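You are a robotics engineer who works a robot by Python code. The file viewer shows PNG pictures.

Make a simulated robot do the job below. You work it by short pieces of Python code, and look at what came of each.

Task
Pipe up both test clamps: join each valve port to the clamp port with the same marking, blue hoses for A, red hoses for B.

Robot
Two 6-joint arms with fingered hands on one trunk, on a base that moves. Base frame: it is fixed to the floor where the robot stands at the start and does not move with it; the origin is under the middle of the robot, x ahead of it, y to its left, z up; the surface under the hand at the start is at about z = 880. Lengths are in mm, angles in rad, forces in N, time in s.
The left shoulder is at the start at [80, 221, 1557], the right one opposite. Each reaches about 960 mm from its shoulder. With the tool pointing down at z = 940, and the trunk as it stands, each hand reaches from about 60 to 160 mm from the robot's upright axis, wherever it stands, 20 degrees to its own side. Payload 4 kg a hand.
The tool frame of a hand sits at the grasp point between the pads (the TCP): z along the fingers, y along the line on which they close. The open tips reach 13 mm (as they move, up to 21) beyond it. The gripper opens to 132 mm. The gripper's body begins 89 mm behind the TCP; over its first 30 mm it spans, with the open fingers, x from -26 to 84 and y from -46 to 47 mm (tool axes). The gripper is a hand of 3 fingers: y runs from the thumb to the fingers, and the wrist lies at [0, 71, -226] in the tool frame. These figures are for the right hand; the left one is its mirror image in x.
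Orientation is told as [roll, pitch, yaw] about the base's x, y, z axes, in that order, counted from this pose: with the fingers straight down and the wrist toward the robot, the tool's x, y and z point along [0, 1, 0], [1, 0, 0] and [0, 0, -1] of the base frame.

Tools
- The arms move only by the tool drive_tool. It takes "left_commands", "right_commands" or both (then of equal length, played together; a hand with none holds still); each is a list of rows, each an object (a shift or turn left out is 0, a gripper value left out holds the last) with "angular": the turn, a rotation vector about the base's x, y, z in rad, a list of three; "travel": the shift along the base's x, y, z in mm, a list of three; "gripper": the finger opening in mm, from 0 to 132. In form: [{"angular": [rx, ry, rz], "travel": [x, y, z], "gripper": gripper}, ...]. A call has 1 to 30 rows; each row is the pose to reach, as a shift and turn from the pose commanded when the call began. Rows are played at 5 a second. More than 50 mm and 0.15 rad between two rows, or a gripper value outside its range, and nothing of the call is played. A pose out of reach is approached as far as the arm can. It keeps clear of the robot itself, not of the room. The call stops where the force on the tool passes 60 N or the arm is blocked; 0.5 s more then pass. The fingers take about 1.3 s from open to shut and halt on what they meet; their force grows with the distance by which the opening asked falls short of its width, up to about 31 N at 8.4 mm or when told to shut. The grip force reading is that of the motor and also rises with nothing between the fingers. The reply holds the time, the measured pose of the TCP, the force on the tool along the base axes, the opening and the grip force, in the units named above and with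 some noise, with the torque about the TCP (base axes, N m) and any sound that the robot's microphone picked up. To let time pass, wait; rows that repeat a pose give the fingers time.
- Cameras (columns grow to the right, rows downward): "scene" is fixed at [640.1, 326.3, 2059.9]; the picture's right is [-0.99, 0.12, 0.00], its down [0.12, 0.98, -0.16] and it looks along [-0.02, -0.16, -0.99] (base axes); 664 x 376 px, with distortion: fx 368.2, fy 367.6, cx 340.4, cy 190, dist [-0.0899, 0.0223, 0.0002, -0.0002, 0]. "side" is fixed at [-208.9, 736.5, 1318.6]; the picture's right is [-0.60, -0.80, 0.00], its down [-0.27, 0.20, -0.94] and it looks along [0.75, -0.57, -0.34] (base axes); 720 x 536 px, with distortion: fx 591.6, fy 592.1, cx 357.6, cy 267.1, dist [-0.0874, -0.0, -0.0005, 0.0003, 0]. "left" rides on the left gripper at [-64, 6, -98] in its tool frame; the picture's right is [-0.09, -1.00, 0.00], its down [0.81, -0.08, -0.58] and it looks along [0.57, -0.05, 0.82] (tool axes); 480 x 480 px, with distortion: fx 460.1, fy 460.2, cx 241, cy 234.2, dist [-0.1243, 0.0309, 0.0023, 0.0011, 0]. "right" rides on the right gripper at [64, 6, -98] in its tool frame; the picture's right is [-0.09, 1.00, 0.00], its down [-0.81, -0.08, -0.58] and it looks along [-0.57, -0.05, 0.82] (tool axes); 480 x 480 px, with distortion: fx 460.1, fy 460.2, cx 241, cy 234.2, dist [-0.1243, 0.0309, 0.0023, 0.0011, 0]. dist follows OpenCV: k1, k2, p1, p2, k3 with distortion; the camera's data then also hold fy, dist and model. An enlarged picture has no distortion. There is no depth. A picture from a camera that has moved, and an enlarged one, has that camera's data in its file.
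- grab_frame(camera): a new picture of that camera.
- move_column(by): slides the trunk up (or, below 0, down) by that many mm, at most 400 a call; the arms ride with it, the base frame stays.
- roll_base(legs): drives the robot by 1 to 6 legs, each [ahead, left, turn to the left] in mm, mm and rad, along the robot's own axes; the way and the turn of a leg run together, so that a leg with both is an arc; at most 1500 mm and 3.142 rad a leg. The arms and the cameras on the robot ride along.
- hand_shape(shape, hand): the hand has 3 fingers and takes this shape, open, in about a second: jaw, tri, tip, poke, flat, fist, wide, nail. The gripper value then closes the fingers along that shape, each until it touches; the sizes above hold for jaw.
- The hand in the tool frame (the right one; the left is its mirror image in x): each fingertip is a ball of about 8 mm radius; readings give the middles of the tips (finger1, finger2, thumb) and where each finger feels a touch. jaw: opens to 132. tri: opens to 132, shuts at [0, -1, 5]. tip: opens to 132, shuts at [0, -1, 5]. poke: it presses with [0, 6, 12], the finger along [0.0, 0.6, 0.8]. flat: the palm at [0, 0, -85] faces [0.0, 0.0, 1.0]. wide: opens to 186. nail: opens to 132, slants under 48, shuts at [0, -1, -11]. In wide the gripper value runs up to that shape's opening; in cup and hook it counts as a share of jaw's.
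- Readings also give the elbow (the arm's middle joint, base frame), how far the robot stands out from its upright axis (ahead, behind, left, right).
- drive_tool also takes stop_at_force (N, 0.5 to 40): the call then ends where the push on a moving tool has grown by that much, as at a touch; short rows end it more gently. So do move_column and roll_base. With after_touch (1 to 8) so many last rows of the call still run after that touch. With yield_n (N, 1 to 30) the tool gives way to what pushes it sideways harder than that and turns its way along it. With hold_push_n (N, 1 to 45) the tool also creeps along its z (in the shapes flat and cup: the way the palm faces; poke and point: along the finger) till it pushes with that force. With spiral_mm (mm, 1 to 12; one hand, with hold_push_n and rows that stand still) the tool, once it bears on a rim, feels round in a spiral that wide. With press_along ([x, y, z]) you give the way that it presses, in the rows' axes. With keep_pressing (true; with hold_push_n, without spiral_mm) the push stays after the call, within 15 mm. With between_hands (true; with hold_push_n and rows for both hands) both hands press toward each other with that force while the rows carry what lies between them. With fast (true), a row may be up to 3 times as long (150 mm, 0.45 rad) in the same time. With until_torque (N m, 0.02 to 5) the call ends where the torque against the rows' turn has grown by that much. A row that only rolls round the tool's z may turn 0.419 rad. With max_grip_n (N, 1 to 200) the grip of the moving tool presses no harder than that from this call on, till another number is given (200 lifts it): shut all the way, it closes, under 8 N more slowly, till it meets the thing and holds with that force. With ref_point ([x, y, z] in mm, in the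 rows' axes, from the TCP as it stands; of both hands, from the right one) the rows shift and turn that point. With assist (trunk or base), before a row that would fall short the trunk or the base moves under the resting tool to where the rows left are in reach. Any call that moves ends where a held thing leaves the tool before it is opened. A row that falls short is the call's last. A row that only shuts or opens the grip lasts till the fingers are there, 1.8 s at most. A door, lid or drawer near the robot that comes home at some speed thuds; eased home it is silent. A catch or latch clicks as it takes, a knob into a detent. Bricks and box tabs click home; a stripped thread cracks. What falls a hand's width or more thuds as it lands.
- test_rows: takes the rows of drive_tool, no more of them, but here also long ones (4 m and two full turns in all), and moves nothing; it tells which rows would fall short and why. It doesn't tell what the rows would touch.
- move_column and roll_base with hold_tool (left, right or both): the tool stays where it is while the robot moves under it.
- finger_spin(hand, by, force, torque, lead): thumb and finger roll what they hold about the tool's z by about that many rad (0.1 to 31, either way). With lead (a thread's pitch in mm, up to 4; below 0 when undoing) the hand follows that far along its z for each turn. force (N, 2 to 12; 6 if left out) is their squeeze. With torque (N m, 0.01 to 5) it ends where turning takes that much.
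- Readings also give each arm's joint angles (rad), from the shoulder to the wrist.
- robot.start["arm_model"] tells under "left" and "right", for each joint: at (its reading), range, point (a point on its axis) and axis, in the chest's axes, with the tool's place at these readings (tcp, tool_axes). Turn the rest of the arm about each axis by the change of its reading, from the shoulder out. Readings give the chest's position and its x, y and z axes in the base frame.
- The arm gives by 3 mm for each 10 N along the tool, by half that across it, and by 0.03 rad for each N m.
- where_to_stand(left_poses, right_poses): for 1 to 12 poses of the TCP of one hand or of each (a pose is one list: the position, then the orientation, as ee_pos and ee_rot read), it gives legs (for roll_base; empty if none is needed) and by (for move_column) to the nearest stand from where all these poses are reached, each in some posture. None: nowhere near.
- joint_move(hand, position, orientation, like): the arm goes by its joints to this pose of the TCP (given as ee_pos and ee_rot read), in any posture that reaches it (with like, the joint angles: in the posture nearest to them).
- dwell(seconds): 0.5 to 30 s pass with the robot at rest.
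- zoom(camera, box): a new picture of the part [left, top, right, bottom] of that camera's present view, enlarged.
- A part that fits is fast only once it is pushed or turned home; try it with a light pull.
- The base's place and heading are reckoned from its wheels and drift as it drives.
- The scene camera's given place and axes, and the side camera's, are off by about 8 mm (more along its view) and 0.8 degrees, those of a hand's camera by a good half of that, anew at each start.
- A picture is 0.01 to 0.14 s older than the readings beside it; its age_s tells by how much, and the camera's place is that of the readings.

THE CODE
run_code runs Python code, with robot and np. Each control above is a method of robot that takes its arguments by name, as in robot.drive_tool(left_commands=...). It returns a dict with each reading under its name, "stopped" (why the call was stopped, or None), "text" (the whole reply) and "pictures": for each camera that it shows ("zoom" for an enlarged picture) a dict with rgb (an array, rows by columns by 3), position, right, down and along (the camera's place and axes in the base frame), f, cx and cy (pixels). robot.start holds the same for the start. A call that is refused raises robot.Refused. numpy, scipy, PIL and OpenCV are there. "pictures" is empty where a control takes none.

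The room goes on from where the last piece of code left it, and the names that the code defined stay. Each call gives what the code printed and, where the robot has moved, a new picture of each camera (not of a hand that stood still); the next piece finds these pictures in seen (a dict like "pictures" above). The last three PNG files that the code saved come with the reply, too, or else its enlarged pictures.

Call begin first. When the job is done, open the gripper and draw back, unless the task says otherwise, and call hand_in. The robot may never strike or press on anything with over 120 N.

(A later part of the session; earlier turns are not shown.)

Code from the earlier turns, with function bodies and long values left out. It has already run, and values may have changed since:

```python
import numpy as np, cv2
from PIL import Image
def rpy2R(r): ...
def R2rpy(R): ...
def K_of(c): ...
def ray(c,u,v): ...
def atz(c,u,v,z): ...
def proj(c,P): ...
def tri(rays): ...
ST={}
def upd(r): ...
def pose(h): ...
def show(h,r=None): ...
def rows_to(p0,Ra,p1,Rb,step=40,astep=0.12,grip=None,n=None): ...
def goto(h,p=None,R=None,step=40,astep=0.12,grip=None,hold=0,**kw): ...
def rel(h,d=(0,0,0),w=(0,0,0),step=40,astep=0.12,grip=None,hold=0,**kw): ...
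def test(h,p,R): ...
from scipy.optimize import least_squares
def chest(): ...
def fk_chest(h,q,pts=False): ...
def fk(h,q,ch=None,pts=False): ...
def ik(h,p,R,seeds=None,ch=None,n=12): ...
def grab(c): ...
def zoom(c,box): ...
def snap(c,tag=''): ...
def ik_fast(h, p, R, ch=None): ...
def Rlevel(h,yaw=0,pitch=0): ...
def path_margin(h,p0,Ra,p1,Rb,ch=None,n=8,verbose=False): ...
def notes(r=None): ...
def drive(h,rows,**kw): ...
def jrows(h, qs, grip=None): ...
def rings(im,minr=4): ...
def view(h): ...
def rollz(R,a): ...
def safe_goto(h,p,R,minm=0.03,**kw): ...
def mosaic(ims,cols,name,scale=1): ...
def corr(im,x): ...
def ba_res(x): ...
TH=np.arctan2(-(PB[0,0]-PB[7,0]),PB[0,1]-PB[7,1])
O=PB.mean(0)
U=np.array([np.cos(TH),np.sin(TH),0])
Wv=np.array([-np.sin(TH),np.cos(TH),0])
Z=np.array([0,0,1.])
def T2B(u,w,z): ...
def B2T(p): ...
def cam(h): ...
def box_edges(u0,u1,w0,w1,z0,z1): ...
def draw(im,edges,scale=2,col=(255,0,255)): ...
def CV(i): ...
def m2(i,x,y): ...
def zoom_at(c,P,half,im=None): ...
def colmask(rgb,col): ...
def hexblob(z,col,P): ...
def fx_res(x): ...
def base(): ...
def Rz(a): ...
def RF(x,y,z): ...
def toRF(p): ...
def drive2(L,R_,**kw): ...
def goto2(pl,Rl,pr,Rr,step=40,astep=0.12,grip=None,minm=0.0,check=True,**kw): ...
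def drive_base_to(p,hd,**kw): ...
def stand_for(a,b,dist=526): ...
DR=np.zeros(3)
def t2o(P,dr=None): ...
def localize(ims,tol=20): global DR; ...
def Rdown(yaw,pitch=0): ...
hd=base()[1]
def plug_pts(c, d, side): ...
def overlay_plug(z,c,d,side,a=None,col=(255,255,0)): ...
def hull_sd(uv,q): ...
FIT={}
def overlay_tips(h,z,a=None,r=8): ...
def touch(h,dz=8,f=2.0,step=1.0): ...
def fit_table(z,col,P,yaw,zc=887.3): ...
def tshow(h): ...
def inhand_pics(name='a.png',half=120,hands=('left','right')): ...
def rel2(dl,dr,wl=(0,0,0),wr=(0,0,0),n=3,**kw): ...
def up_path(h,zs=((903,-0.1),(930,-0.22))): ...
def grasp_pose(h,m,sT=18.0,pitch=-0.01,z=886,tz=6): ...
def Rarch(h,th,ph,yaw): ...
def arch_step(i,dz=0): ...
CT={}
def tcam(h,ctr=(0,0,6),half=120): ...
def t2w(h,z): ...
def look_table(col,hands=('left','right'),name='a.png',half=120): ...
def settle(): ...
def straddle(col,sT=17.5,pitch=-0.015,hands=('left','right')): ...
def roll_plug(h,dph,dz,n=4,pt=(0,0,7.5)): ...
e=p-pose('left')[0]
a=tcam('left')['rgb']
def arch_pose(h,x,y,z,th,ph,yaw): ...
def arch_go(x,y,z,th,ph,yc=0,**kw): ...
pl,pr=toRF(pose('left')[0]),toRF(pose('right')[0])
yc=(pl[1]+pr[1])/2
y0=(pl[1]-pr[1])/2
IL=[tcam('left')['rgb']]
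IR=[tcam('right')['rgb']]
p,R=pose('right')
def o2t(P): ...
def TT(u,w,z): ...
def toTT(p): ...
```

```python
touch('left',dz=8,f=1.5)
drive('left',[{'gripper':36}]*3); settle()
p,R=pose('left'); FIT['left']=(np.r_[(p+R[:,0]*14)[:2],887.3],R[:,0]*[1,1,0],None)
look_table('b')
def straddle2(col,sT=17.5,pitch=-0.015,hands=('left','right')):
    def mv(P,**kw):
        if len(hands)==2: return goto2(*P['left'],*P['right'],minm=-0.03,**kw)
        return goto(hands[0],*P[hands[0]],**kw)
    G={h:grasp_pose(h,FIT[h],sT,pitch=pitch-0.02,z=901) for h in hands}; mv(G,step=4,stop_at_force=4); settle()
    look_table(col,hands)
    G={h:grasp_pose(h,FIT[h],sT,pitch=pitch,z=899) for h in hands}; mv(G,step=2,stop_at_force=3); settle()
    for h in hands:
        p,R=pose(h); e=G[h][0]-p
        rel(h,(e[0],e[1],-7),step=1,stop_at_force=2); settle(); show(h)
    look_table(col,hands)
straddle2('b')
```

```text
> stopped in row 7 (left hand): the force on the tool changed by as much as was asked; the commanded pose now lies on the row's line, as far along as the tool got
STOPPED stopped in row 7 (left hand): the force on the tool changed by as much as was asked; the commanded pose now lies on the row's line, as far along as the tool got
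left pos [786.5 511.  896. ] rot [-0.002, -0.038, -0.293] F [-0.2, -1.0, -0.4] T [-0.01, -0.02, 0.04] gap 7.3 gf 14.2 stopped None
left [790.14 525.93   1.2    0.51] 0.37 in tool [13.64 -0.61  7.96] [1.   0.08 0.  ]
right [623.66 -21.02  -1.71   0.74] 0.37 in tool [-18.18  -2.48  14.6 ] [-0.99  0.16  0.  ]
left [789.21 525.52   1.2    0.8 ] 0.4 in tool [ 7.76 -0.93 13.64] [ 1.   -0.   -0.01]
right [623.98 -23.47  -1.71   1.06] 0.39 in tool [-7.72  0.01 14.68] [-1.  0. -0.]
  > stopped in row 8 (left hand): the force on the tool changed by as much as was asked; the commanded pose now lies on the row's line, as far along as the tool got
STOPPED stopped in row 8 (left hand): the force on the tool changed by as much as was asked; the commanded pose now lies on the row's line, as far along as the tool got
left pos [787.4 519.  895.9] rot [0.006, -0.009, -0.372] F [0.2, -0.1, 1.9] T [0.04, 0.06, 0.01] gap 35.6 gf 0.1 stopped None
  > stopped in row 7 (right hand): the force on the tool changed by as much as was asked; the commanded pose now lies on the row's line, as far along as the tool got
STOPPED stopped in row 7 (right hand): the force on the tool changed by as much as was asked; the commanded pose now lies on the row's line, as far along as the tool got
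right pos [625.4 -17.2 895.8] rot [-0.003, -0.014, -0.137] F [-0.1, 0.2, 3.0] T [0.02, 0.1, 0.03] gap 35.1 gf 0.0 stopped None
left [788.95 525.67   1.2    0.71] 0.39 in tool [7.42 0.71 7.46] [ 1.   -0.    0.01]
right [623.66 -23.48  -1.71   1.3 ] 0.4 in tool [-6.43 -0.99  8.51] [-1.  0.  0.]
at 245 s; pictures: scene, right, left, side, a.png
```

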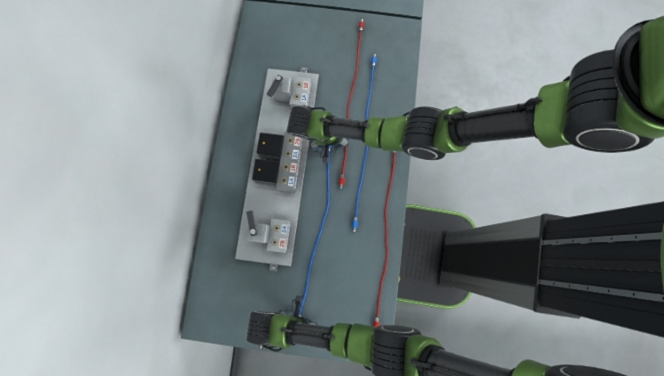

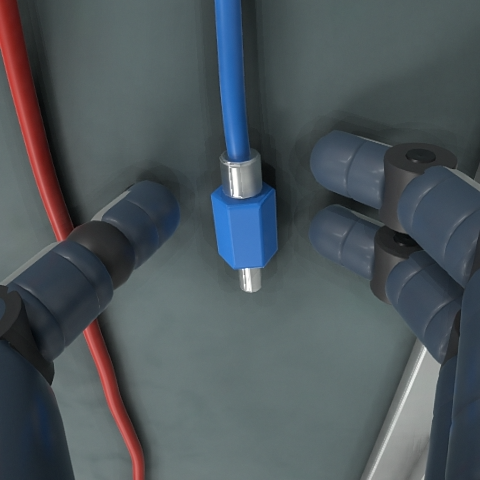

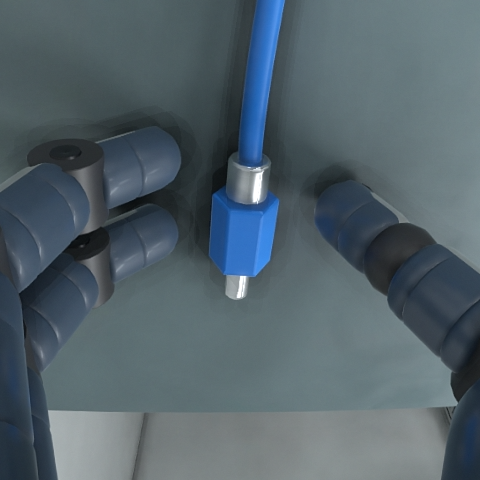

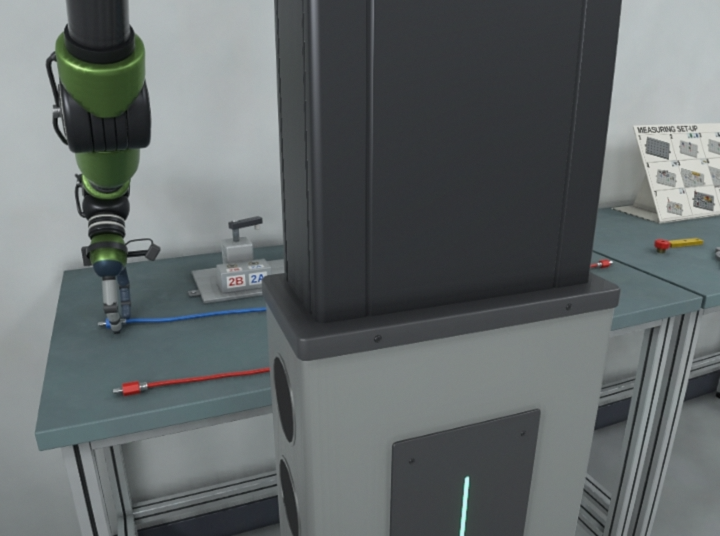

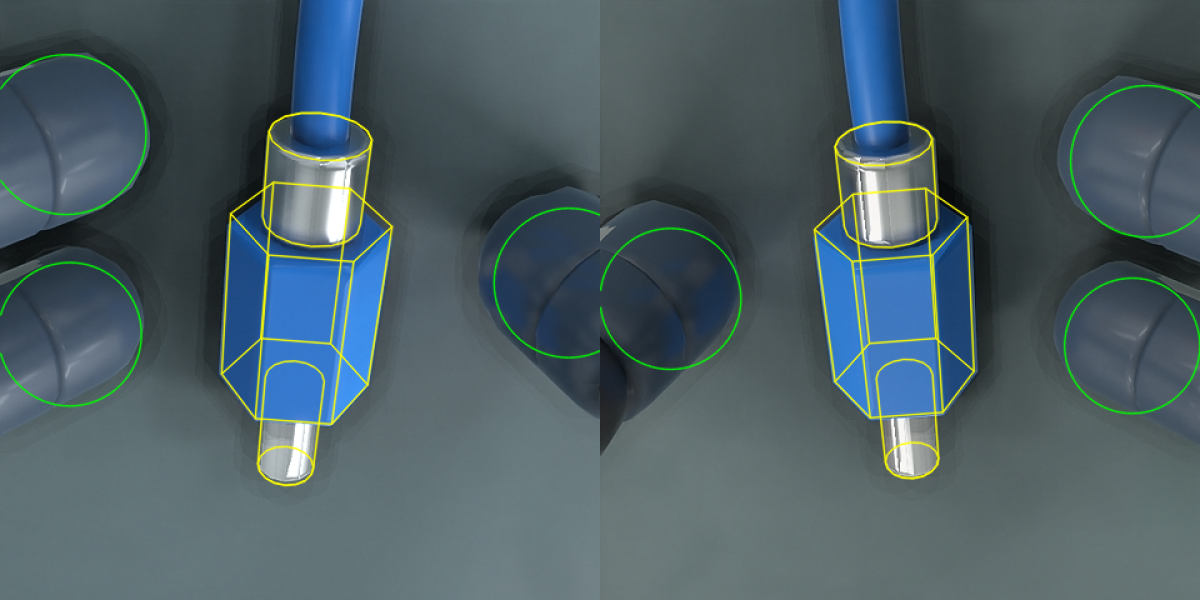

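```python
for h in ('left','right'):
    drive(h,[{'gripper':0}]*5,hold_push_n=3,max_grip_n=200); tshow(h)
PT0=np.array([0,0,7.5])
def hold_pose(h,P,yaw,pitch): R=Rdown(yaw,pitch); return np.array(P)-R@PT0,R
def held_pt(h): p,R=pose(h); return p+R@PT0
pl,pr=toRF(held_pt('left')),toRF(held_pt('right')); print(pl,pr)
goto2(*hold_pose('left',RF(pl[0]-3,pl[1]-1,895),hd-0.04,-0.08),*hold_pose('right',RF(pr[0]-3,pr[1]+1,895),hd+0.08,-0.08),step=3,minm=-0.03)
goto2(*hold_pose('left',RF(515,pl[1]-2,898),hd,-0.15),*hold_pose('right',RF(515,pr[1]+2,898),hd,-0.15),step=5,minm=-0.03)
tshow('left');tshow('right'); print(toTT(held_pt('left')),toTT(held_pt('right')),toTT(base()[0]))
if min(ST['left_finger_gap'],ST['right_finger_gap'])>8:
    drive_base_to(TT(-628,40,0),TH+DR[2],stop_at_force=8)
    hd=base()[1]; tshow('left');tshow('right'); print(toTT(held_pt('left')),toTT(held_pt('right')),toTT(base()[0]))
```

```text
left gap 10.5 gf 4.8 F [-0.3, -0.7, 3.1] tips [[-11.7, 11.7, 5.4], [12.3, 15.2, 5.9], [-0.9, -13.9, 3.9]] ['left_touch: [[-12.5, 6.0, 7.0], [10.9, 8.8, 8.2], [-0.1, -7.3, 6.6]]']
right gap 9.9 gf 4.9 F [-0.4, 0.8, 3.6] tips [[11.8, 11.7, 6.0], [-11.7, 13.7, 6.2], [0.7, -14.6, 3.8]] ['right_touch: [[12.3, 5.8, 7.4], [-10.4, 8.6, 7.8], [0.6, -8.8, 7.7]]']
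[531.72 282.64 887.6 ] [ 532.76 -275.71  888.3 ]
left gap 11.2 gf 4.7 F [0.1, 0.4, -0.7] tips [[-11.8, 12.7, 4.8], [12.3, 15.2, 5.9], [-0.9, -13.9, 3.9]] ['left_touch: [[-12.3, 6.1, 7.3], [11.0, 8.9, 8.3], [0.0, -8.1, 7.2]]']
right gap 9.7 gf 5.4 F [-0.1, 0.1, 0.3] tips [[11.8, 11.7, 6.0], [-11.7, 13.7, 6.2], [0.7, -14.6, 3.8]] ['right_touch: [[11.5, 6.4, 7.0], [-10.8, 8.4, 8.9], [0.0, -9.2, 7.7]]']
[-115.24  483.06  900.38] [-140.81  -68.48  896.99] [-644.82  224.47    0.  ]
base [168.1, 220.9, -0.251] None
left gap 10.7 gf 5.1 F [0.3, -0.2, -0.8] tips [[-12.1, 11.3, 4.4], [12.3, 13.9, 4.2], [-0.9, -13.9, 3.9]] ['left_touch: [[-12.1, 5.9, 7.3], [11.9, 8.7, 7.2], [0.0, -7.0, 7.7]]']
right gap 9.7 gf 5.4 F [0.8, -0.1, 0.2] tips [[11.8, 11.7, 6.0], [-11.7, 13.7, 6.2], [0.7, -14.6, 3.8]] ['right_touch: [[12.5, 5.7, 7.0], [-10.3, 9.0, 8.3], [-0.6, -9.5, 7.6]]']
[-111.44  314.2   898.68] [-116.43 -238.97  897.39] [-625.8    42.74    0.  ]
at 258 s; pictures: scene, right, left, side
```

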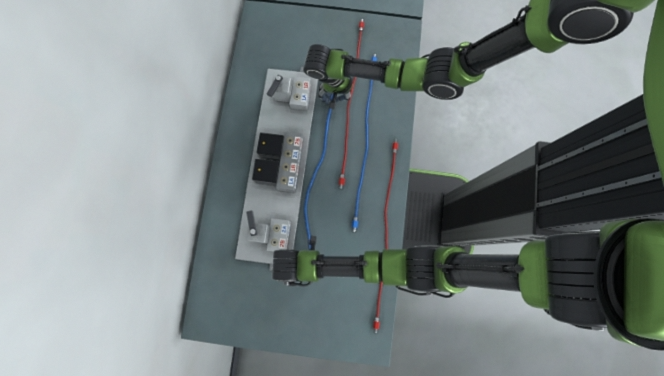

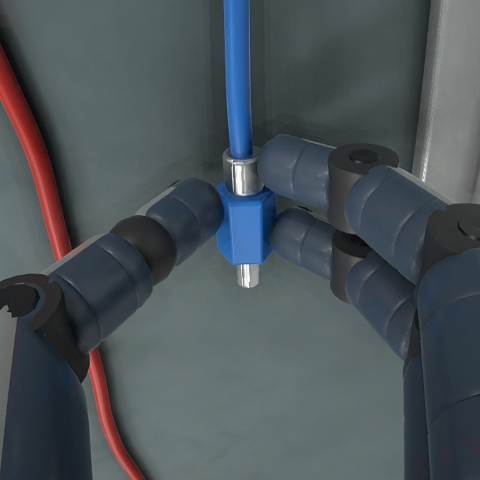

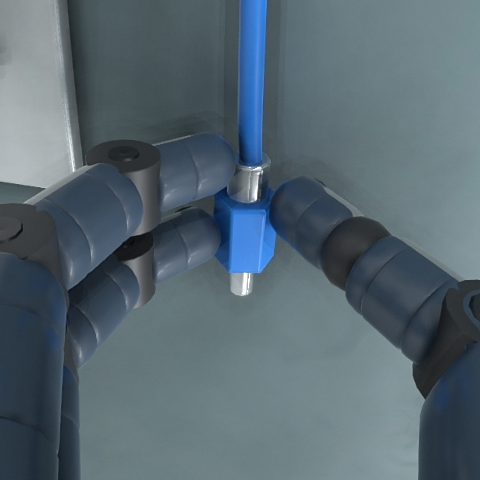

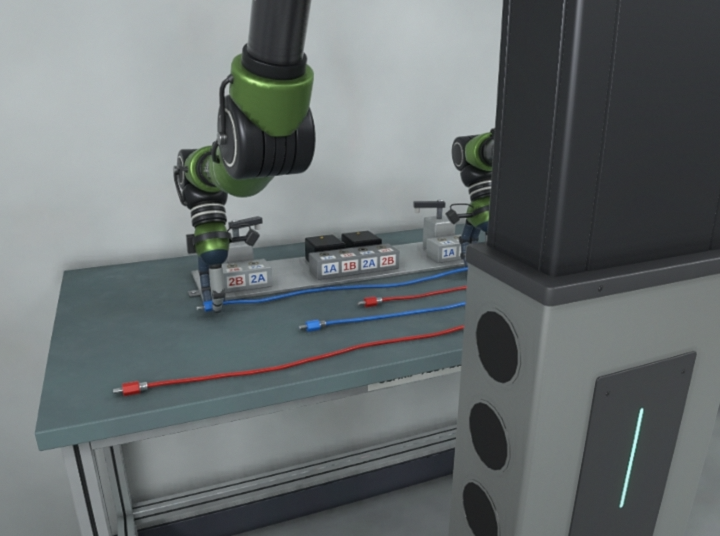

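```python
def tfull(h):
    z=dict(grab(h))
    for k in ('position','right','down','along'): z[k]=CT[h][k]
    return z
def tzoom(h,box):
    z=dict(zoom(h,box))
    for k in ('position','right','down','along'): z[k]=CT[h][k]
    return z
def box_edges(u0,u1,w0,w1,z0,z1):
    c_=[TT(u,w,z) for u in (u0,u1) for w in (w0,w1) for z in (z0,z1)]
    return [(c_[i],c_[j]) for i in range(8) for j in range(i+1,8) if bin(i^j).count('1')==1]
def scene_edges():
    return box_edges(-56,120,-330,330,880,888)+box_edges(-35,20,-291,-191,888,927.7)+box_edges(-35,20,191,291,888,927.7)+box_edges(-35,20,-94,94,888,927.7)
def longedges(E,seg=25):
    out=[]
    for p,q in E:
        n=int(np.ceil(np.linalg.norm(q-p)/seg)); L=np.linspace(p,q,n+1); out+=[(L[i],L[i+1]) for i in range(n)]
    return out
def draw(im,edges,scale=1,col=(255,0,255),a=None):
    if a is None: a=cv2.resize(im['rgb'],None,fx=scale,fy=scale,interpolation=cv2.INTER_CUBIC)
    for p,q in longedges(edges):
        L=np.linspace(p,q,3); D=(L-im['position']); dz=D@im['along']
        if (dz<20).any() or (np.linalg.norm(D,axis=1)/dz>1.5).any(): continue
        uv=(proj(im,L)+0.5)*scale-0.5
        cv2.polylines(a,[np.round(uv*16).astype(np.int32)],False,col,1,cv2.LINE_AA,4)
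    return a
settle()
zl=t2w('left',tzoom('left',[0,0,240,240])); zr=t2w('right',tzoom('right',[240,0,480,240]))
mosaic([zl['rgb'],draw(zl,scene_edges()),zr['rgb'],draw(zr,scene_edges())],2,'a.png')
```

```text
at 259 s; pictures: scene, side, a.png
```

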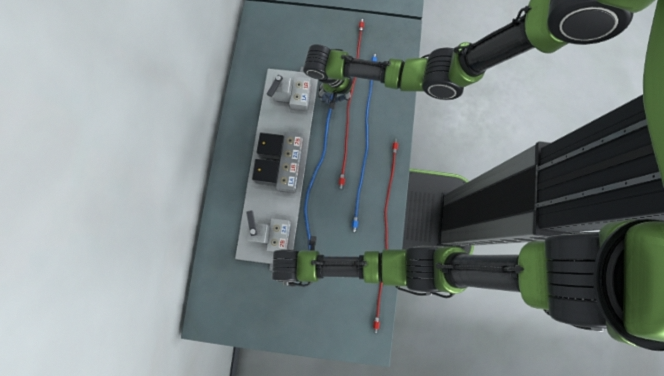

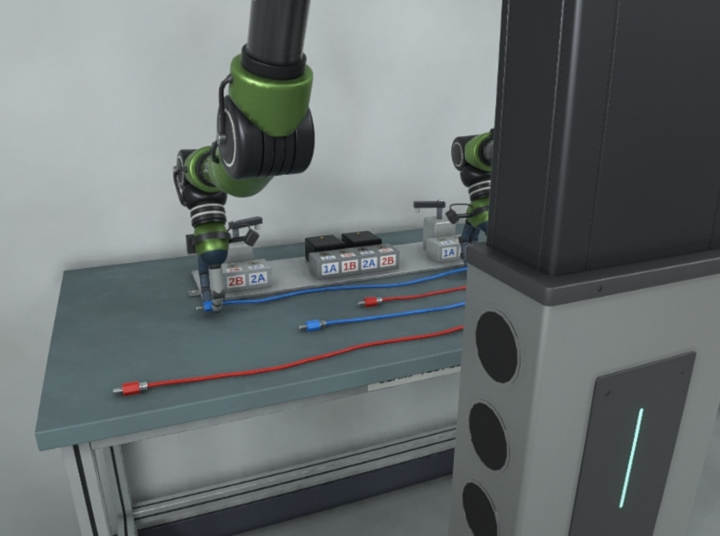

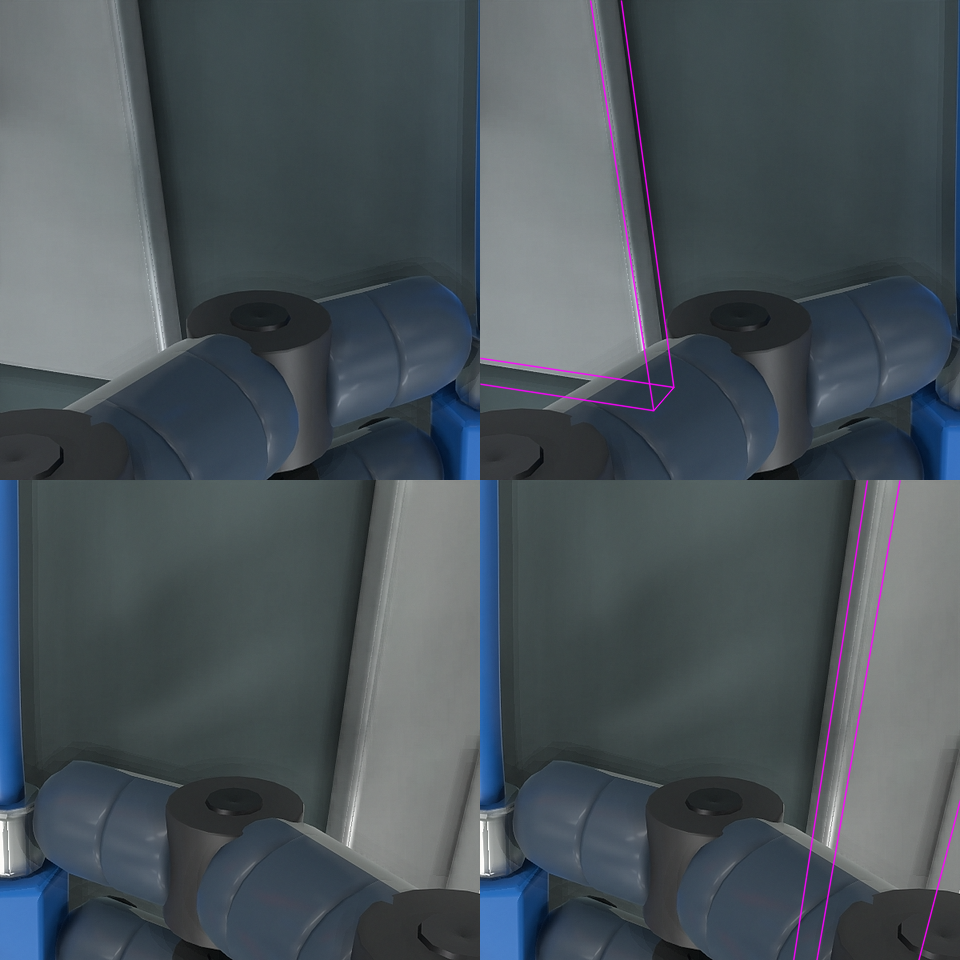

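```python
pts_f=[atz(zl,124,0,888),atz(zl,165,350,888),atz(zr,394,0,888),atz(zr,345,365,888)]; pts_e=[atz(zl,0,362,888),atz(zl,110,379,888)]
print(toTT(pts_f),toTT(pts_e)); print(toTT([atz(zl,137,0,880),atz(zl,181,335,880),atz(zr,375,0,880),atz(zr,328,340,880)]))
def refit_plate(pf,pe,wend):
    global DR
    def f(x):
        g=lambda P:B2T((np.array(P)-O-np.array([x[0],x[1],0]))@Rz(x[2])+O)
        return np.r_[g(pf)[:,0]+56,(g(pe)[:,1]-wend) if len(pe) else (x[1]-DR[1])*0.1,(x[2]-DR[2])/0.01]
    o=least_squares(f,DR); DR=o.x; print('DR',DR,o.fun)
refit_plate(pts_f,pts_e,330)
TY=TH+DR[2]
span=np.linalg.norm(held_pt('left')-held_pt('right')); print(span)
goto2(*hold_pose('left',TT(-100,321,903),TY,-0.19),*hold_pose('right',TT(-112,321-span+1,898),TY,-0.15),step=5)
goto2(*hold_pose('left',TT(-52,321,903),TY,-0.19),*hold_pose('right',TT(-108,321-span+4,898),TY+0.05,-0.15),step=6,stop_at_force=4)
settle(); tshow('left');tshow('right'); print(toTT(held_pt('left')),toTT(held_pt('right')),ST['left_joint angles'])
zl=t2w('left',tfull('left')); mosaic([draw(zl,scene_edges(),scale=2)],1,'a.png')
z=zoom('side',[165,255,245,315]); Image.fromarray(z['rgb']).save('b.png')
```

```text
[[ -57.89  268.42  888.  ]
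 [ -56.17  318.56  888.  ]
 [ -59.63 -190.53  888.  ]
 [ -58.07 -245.44  888.  ]] [[-26.09 325.6  888.  ]
 [-45.56 325.68 888.  ]]
[[ -55.43  269.54  880.  ]
 [ -55.04  319.97  880.  ]
 [ -57.79 -191.59  880.  ]
 [ -57.27 -244.82  880.  ]]
DR [-5.12  4.49  0.  ] [-0.73  0.81 -0.92  0.83 -0.01  0.01 -0.34]
553.2866375339773
left gap 12.0 gf 4.4 F [0.8, -0.5, -0.6] tips [[-12.6, 12.6, 5.2], [12.1, 15.4, 4.8], [0.1, -14.3, 2.9]] ['left_touch: [[-11.8, 6.2, 6.7], [11.4, 9.7, 8.5], [-0.4, -8.2, 7.2]]']
right gap 9.7 gf 5.2 F [-0.1, -0.1, -0.4] tips [[11.8, 11.7, 6.0], [-11.7, 13.7, 6.2], [0.7, -14.6, 3.8]] ['right_touch: [[11.8, 5.7, 6.9], [-10.8, 8.7, 9.5], [-0.3, -8.8, 8.3]]']
[-52.01 321.45 903.84] [-107.04 -227.52  897.98] [0.11, 0.443, 0.0, 0.902, -0.049, -1.85, -0.106]
at 263 s; pictures: scene, right, left, side, a.png, b.png
```

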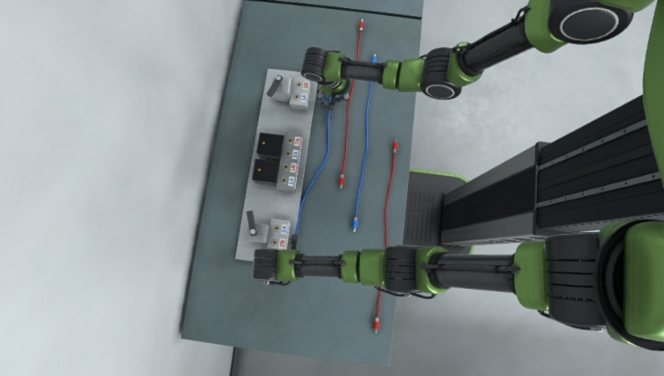

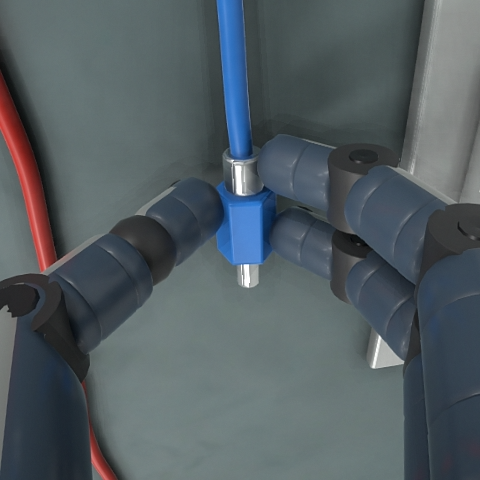

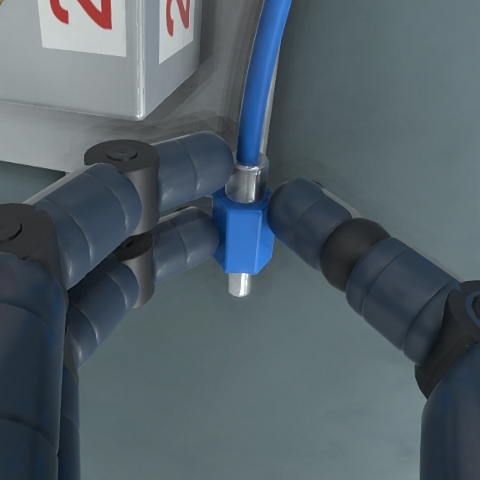

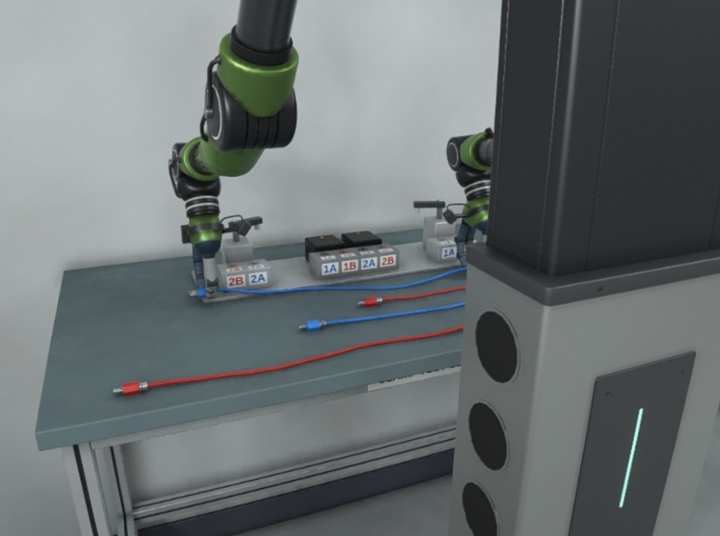

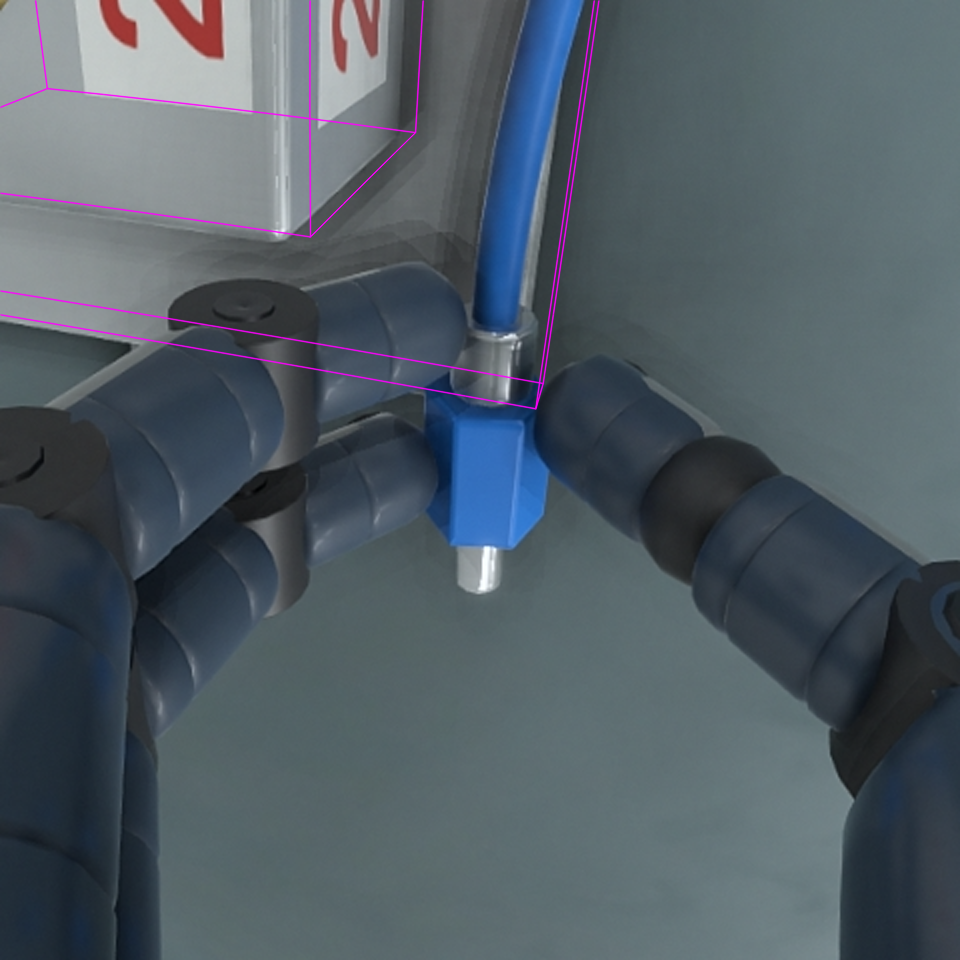

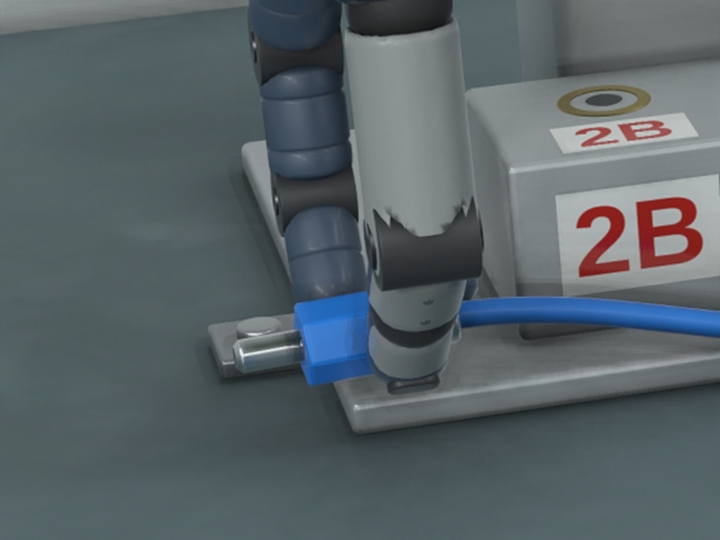

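```python
p,R=pose('left'); Uo=Rz(DR[2])@U; Wo=Rz(DR[2])@Wv
rel('left',Uo*3-Wo*1-Z*3,step=2); settle(); print(toTT(held_pt('left')))
I=[tcam('left')['rgb']]
r=rel('left',-Z*8,step=1,stop_at_force=2); settle(); show('left'); tshow('left'); print(toTT(held_pt('left'))); I.append(tcam('left')['rgb'])
for k in range(3):
    r=rel('left',-Z*2,step=1,stop_at_force=10); settle(); show('left'); tshow('left'); I.append(tcam('left')['rgb'])
    if ST['left_contact_force'][2]>14 or ST['left_ee_pos'][2]<899.5: break
mosaic(I,3,'a.png')
z=zoom('side',[165,255,245,315]); Image.fromarray(z['rgb']).save('b.png')
```

```text
[-49.14 320.34 899.54]
  > stopped in row 7 (left hand): the force on the tool changed by as much as was asked; the commanded pose now lies on the row's line, as far along as the tool got
STOPPED stopped in row 7 (left hand): the force on the tool changed by as much as was asked; the commanded pose now lies on the row's line, as far along as the tool got
left pos [793.7 341.2 905. ] rot [-0.003, -0.19, -0.252] F [-0.6, 0.2, 1.1] T [0.03, -0.01, -0.03] gap 10.7 gf 5.3 stopped None
left gap 10.7 gf 5.3 F [-0.6, 0.2, 1.1] tips [[-12.6, 12.6, 5.2], [12.1, 15.4, 4.8], [0.0, -14.3, 3.8]] ['left_touch: [[-12.1, 5.9, 7.0], [10.8, 8.3, 7.2], [0.0, -6.9, 8.4]]']
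[-47.85 320.16 897.64]
left pos [793.4 341.2 904.7] rot [-0.001, -0.192, -0.252] F [1.3, 0.8, 3.2] T [0.07, -0.03, 0.01] gap 10.7 gf 4.7 stopped None
left gap 10.7 gf 4.7 F [1.3, 0.8, 3.2] tips [[-12.6, 12.6, 5.2], [12.1, 15.4, 4.8], [0.0, -14.3, 3.8]] ['left_touch: [[-11.6, 7.5, 6.4], [10.9, 9.0, 7.6], [0.6, -7.5, 8.2]]']
left pos [793.5 341.  903. ] rot [-0.001, -0.19, -0.252] F [-1.2, 0.9, 9.2] T [0.01, 0.02, -0.01] gap 11.0 gf 4.9 stopped None
left gap 11.0 gf 4.9 F [-1.2, 0.9, 9.2] tips [[-12.6, 12.6, 5.2], [12.1, 15.4, 4.8], [-0.4, -12.6, 4.0]] ['left_touch: [[-12.1, 6.6, 6.3], [10.9, 10.4, 6.7], [0.4, -8.0, 7.7]]']
left pos [793.3 340.9 902.3] rot [-0.001, -0.19, -0.252] F [-1.8, 1.1, 11.6] T [0.02, 0.05, -0.01] gap 12.1 gf 9.4 stopped None
left gap 12.1 gf 9.4 F [-1.8, 1.1, 11.6] tips [[-12.6, 12.6, 5.2], [12.1, 15.4, 4.8], [0.0, -13.4, 3.8]] ['left_touch: [[-12.3, 6.7, 6.0], [10.5, 10.4, 7.0], [-0.9, -7.4, 5.7]]']
at 270 s; pictures: scene, left, side, a.png, b.png
```

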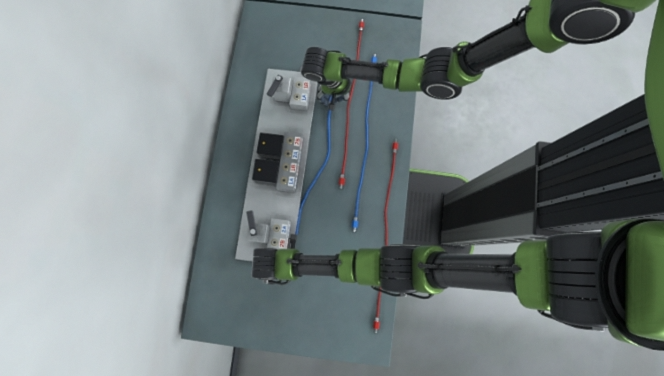

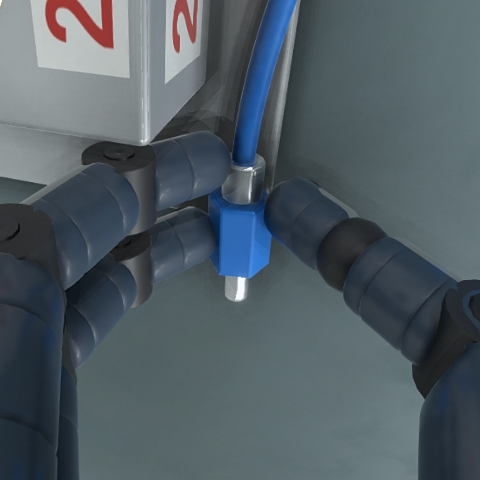

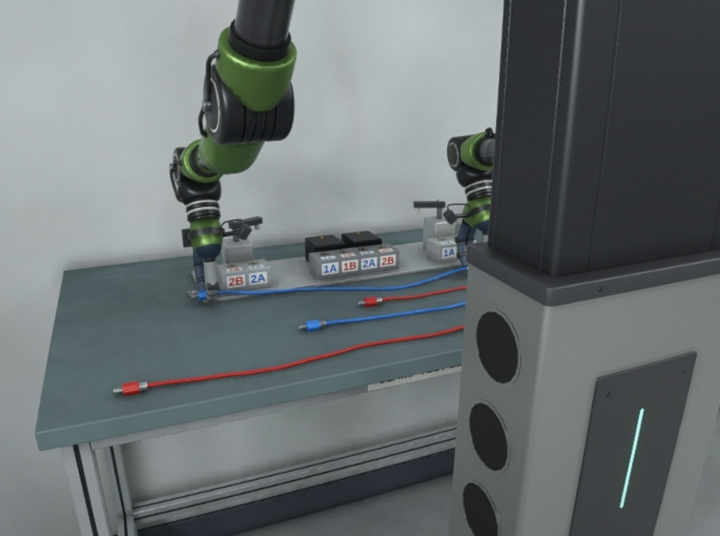

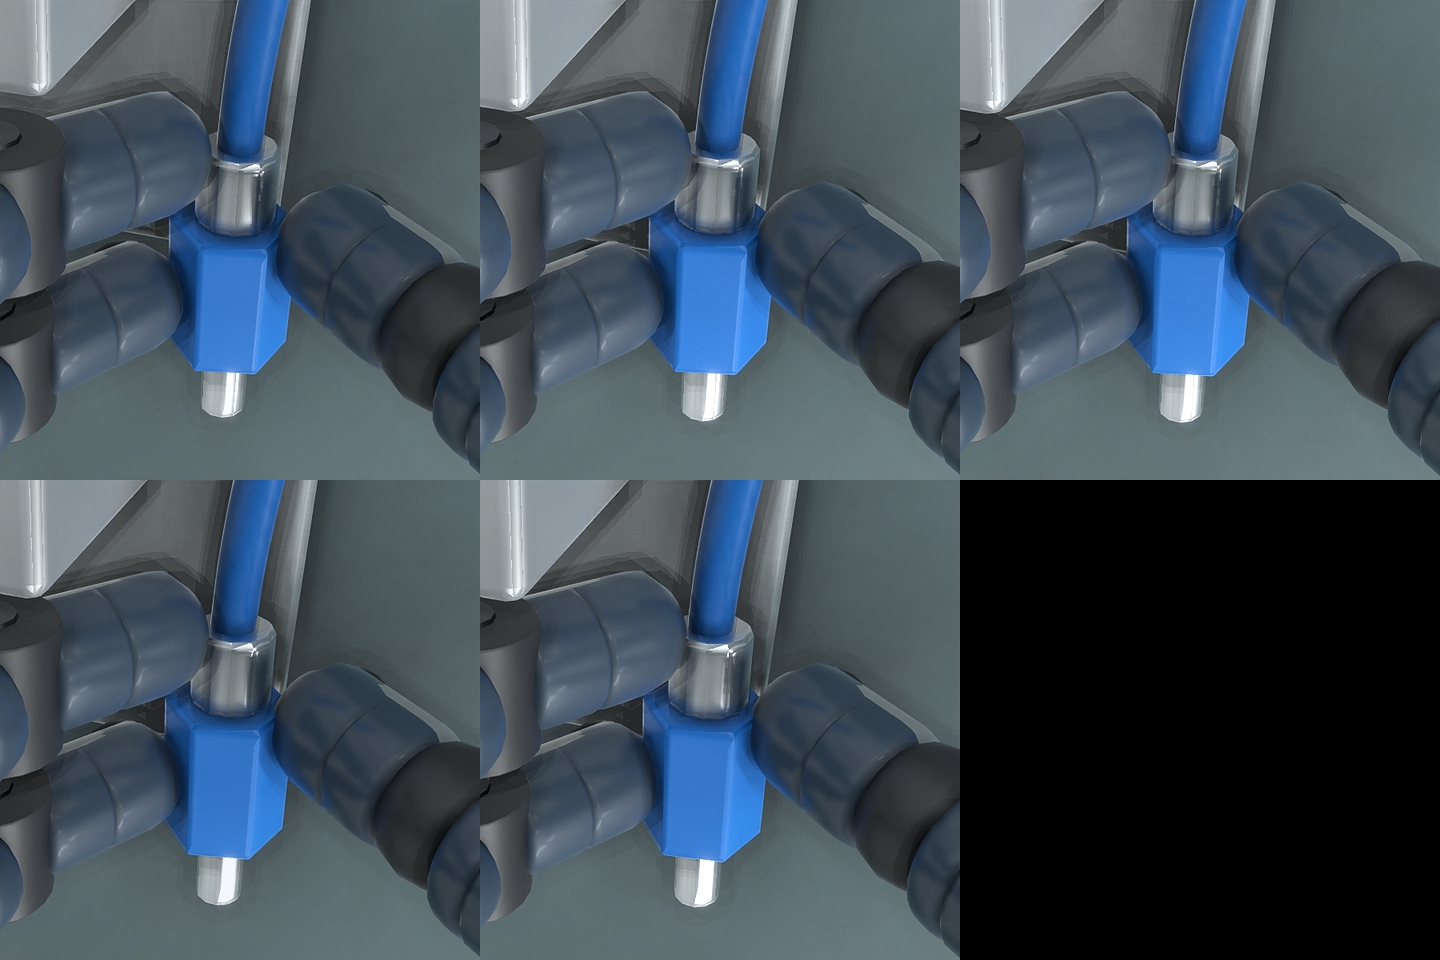

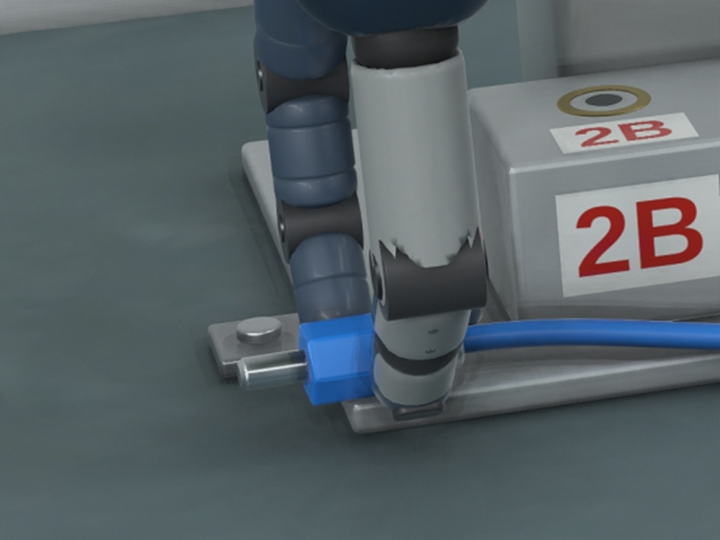

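```python
I=[]
drive('left',[{'gripper':0}]*2,max_grip_n=3); show('left'); tshow('left')
for k in range(4):
    r=rel('left',-Z*1.5,step=0.75,stop_at_force=10); settle(); show('left'); tshow('left'); I.append(tcam('left')['rgb'])
    if ST['left_contact_force'][2]>13 or ST['left_ee_pos'][2]<899.5: break
mosaic(I,len(I),'a.png')
z=zoom('side',[165,255,245,315]); Image.fromarray(z['rgb']).save('b.png')
```

```text
left pos [793.4 340.9 901.9] rot [-0.001, -0.19, -0.25] F [-1.7, 1.2, 9.9] T [0.02, 0.05, -0.01] gap 12.9 gf 3.6 stopped None
left gap 12.9 gf 3.6 F [-1.7, 1.2, 9.9] tips [[-12.0, 14.1, 4.5], [12.1, 16.2, 6.0], [0.0, -13.4, 3.8]] ['left_touch: [[-11.4, 8.1, 5.7], [10.9, 9.0, 7.7], [0.7, -6.7, 4.9]]']
left pos [792.3 340.5 901.8] rot [-0.002, -0.194, -0.252] F [-0.8, 0.6, 11.1] T [0.05, -0.1, -0.03] gap 12.3 gf 3.1 stopped None
left gap 12.3 gf 3.1 F [-0.8, 0.6, 11.1] tips [[-12.0, 14.1, 4.5], [12.1, 16.2, 6.0], [0.6, -14.6, 3.9]] ['left_touch: [[-11.8, 8.2, 6.9], [10.7, 11.0, 6.4], [-0.4, -6.8, 4.4]]']
left pos [794.1 340.9 901.4] rot [0.0, -0.199, -0.251] F [1.7, 0.1, 11.4] T [0.02, -0.13, -0.01] gap 12.4 gf 2.3 stopped None
left gap 12.4 gf 2.3 F [1.7, 0.1, 11.4] tips [[-12.0, 14.1, 4.5], [12.1, 16.2, 6.0], [0.6, -14.6, 3.9]] ['left_touch: [[-11.0, 9.0, 7.7], [11.1, 11.5, 8.3], [0.5, -7.0, 2.3]]']
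left pos [794.6 340.7 901. ] rot [0.0, -0.2, -0.25] F [1.0, 0.6, 15.4] T [-0.05, -0.15, -0.02] gap 12.8 gf 3.4 stopped None
left gap 12.8 gf 3.4 F [1.0, 0.6, 15.4] tips [[-12.0, 13.0, 5.0], [12.0, 15.8, 4.3], [0.6, -14.6, 3.9]] ['left_touch: [[-10.5, 11.1, 10.8], [11.6, 12.1, 8.9], [0.4, -6.8, 1.9]]']
at 275 s; pictures: scene, left, side, a.png, b.png
```

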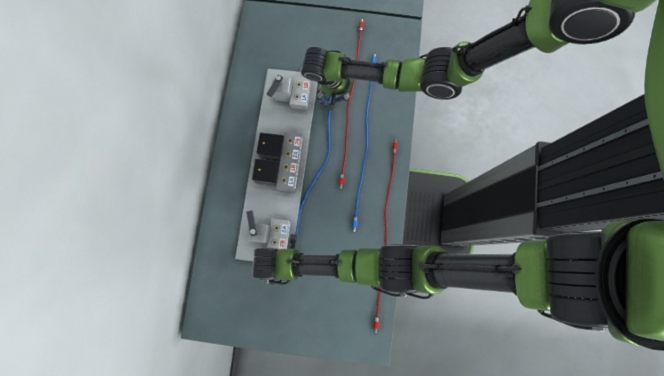

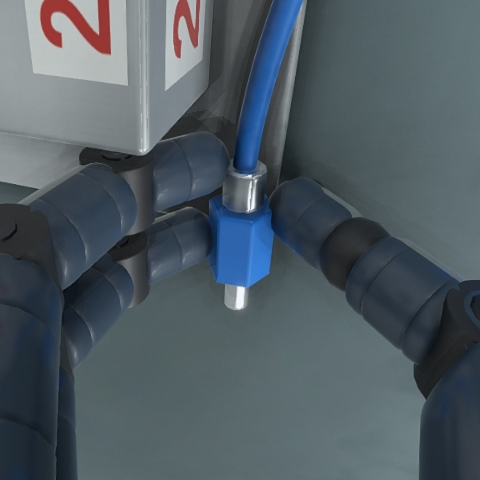

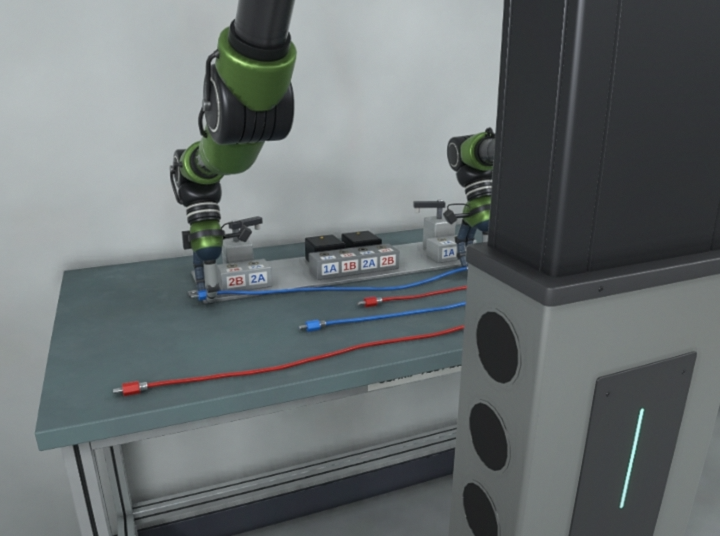

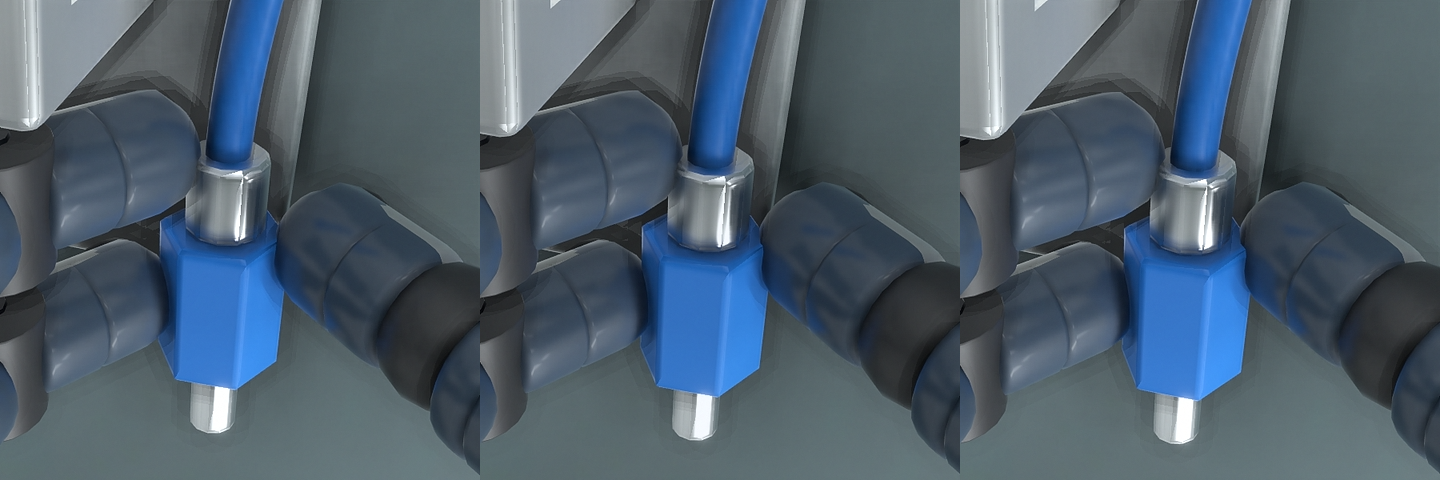

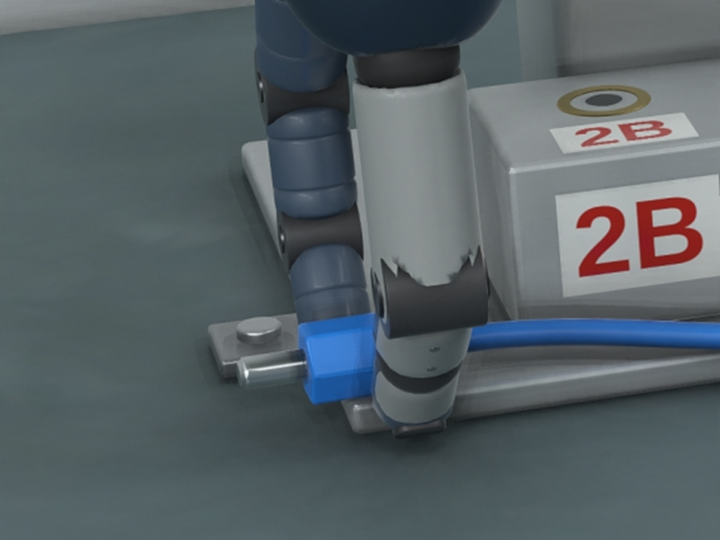

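```python
I=[]
rel('left',Z*2.5,step=1); settle(); show('left'); tshow('left'); I.append(tcam('left')['rgb'])
drive('left',[{'gripper':0}]*6,max_grip_n=200); show('left'); tshow('left'); I.append(tcam('left')['rgb'])
rel('left',Z*8,step=2); upd(robot.dwell(seconds=1.5)); show('left'); tshow('left'); I.append(tcam('left')['rgb'])
mosaic(I,len(I),'a.png')
z=zoom('side',[165,255,245,315]); Image.fromarray(z['rgb']).save('b.png')
```

```text
left pos [794.1 340.9 901.4] rot [-0.004, -0.196, -0.251] F [0.5, -0.7, 8.7] T [-0.04, -0.1, -0.02] gap 12.4 gf 3.2 stopped None
left gap 12.4 gf 3.2 F [0.5, -0.7, 8.7] tips [[-12.4, 14.4, 5.0], [12.0, 15.8, 4.3], [0.6, -14.6, 3.9]] ['left_touch: [[-11.1, 10.6, 9.7], [10.7, 10.8, 7.4], [0.0, -7.5, 2.2]]']
left pos [793.9 341.  901.4] rot [-0.003, -0.198, -0.252] F [1.6, -1.4, 7.7] T [-0.08, -0.14, -0.01] gap 12.9 gf 31.1 stopped None
left gap 12.9 gf 31.1 F [1.6, -1.4, 7.7] tips [[-12.4, 14.4, 5.0], [12.6, 16.9, 5.5], [-0.4, -9.1, 1.3]] ['left_touch: [[-11.1, 10.1, 6.3], [11.7, 11.3, 7.4], [0.6, -4.3, 0.6]]']
left pos [793.1 339.3 904.7] rot [-0.003, -0.19, -0.253] F [-0.6, 0.1, -0.6] T [0.01, 0.05, -0.04] gap 12.9 gf 30.6 stopped None
left gap 12.9 gf 30.6 F [-0.6, 0.1, -0.6] tips [[-12.4, 14.4, 5.0], [12.3, 15.8, 6.6], [-0.4, -9.1, 1.3]] ['left_touch: [[-12.3, 9.0, 3.9], [10.7, 11.6, 4.5], [-0.1, -4.4, 0.8]]']
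at 281 s; pictures: scene, left, side, a.png, b.png
```

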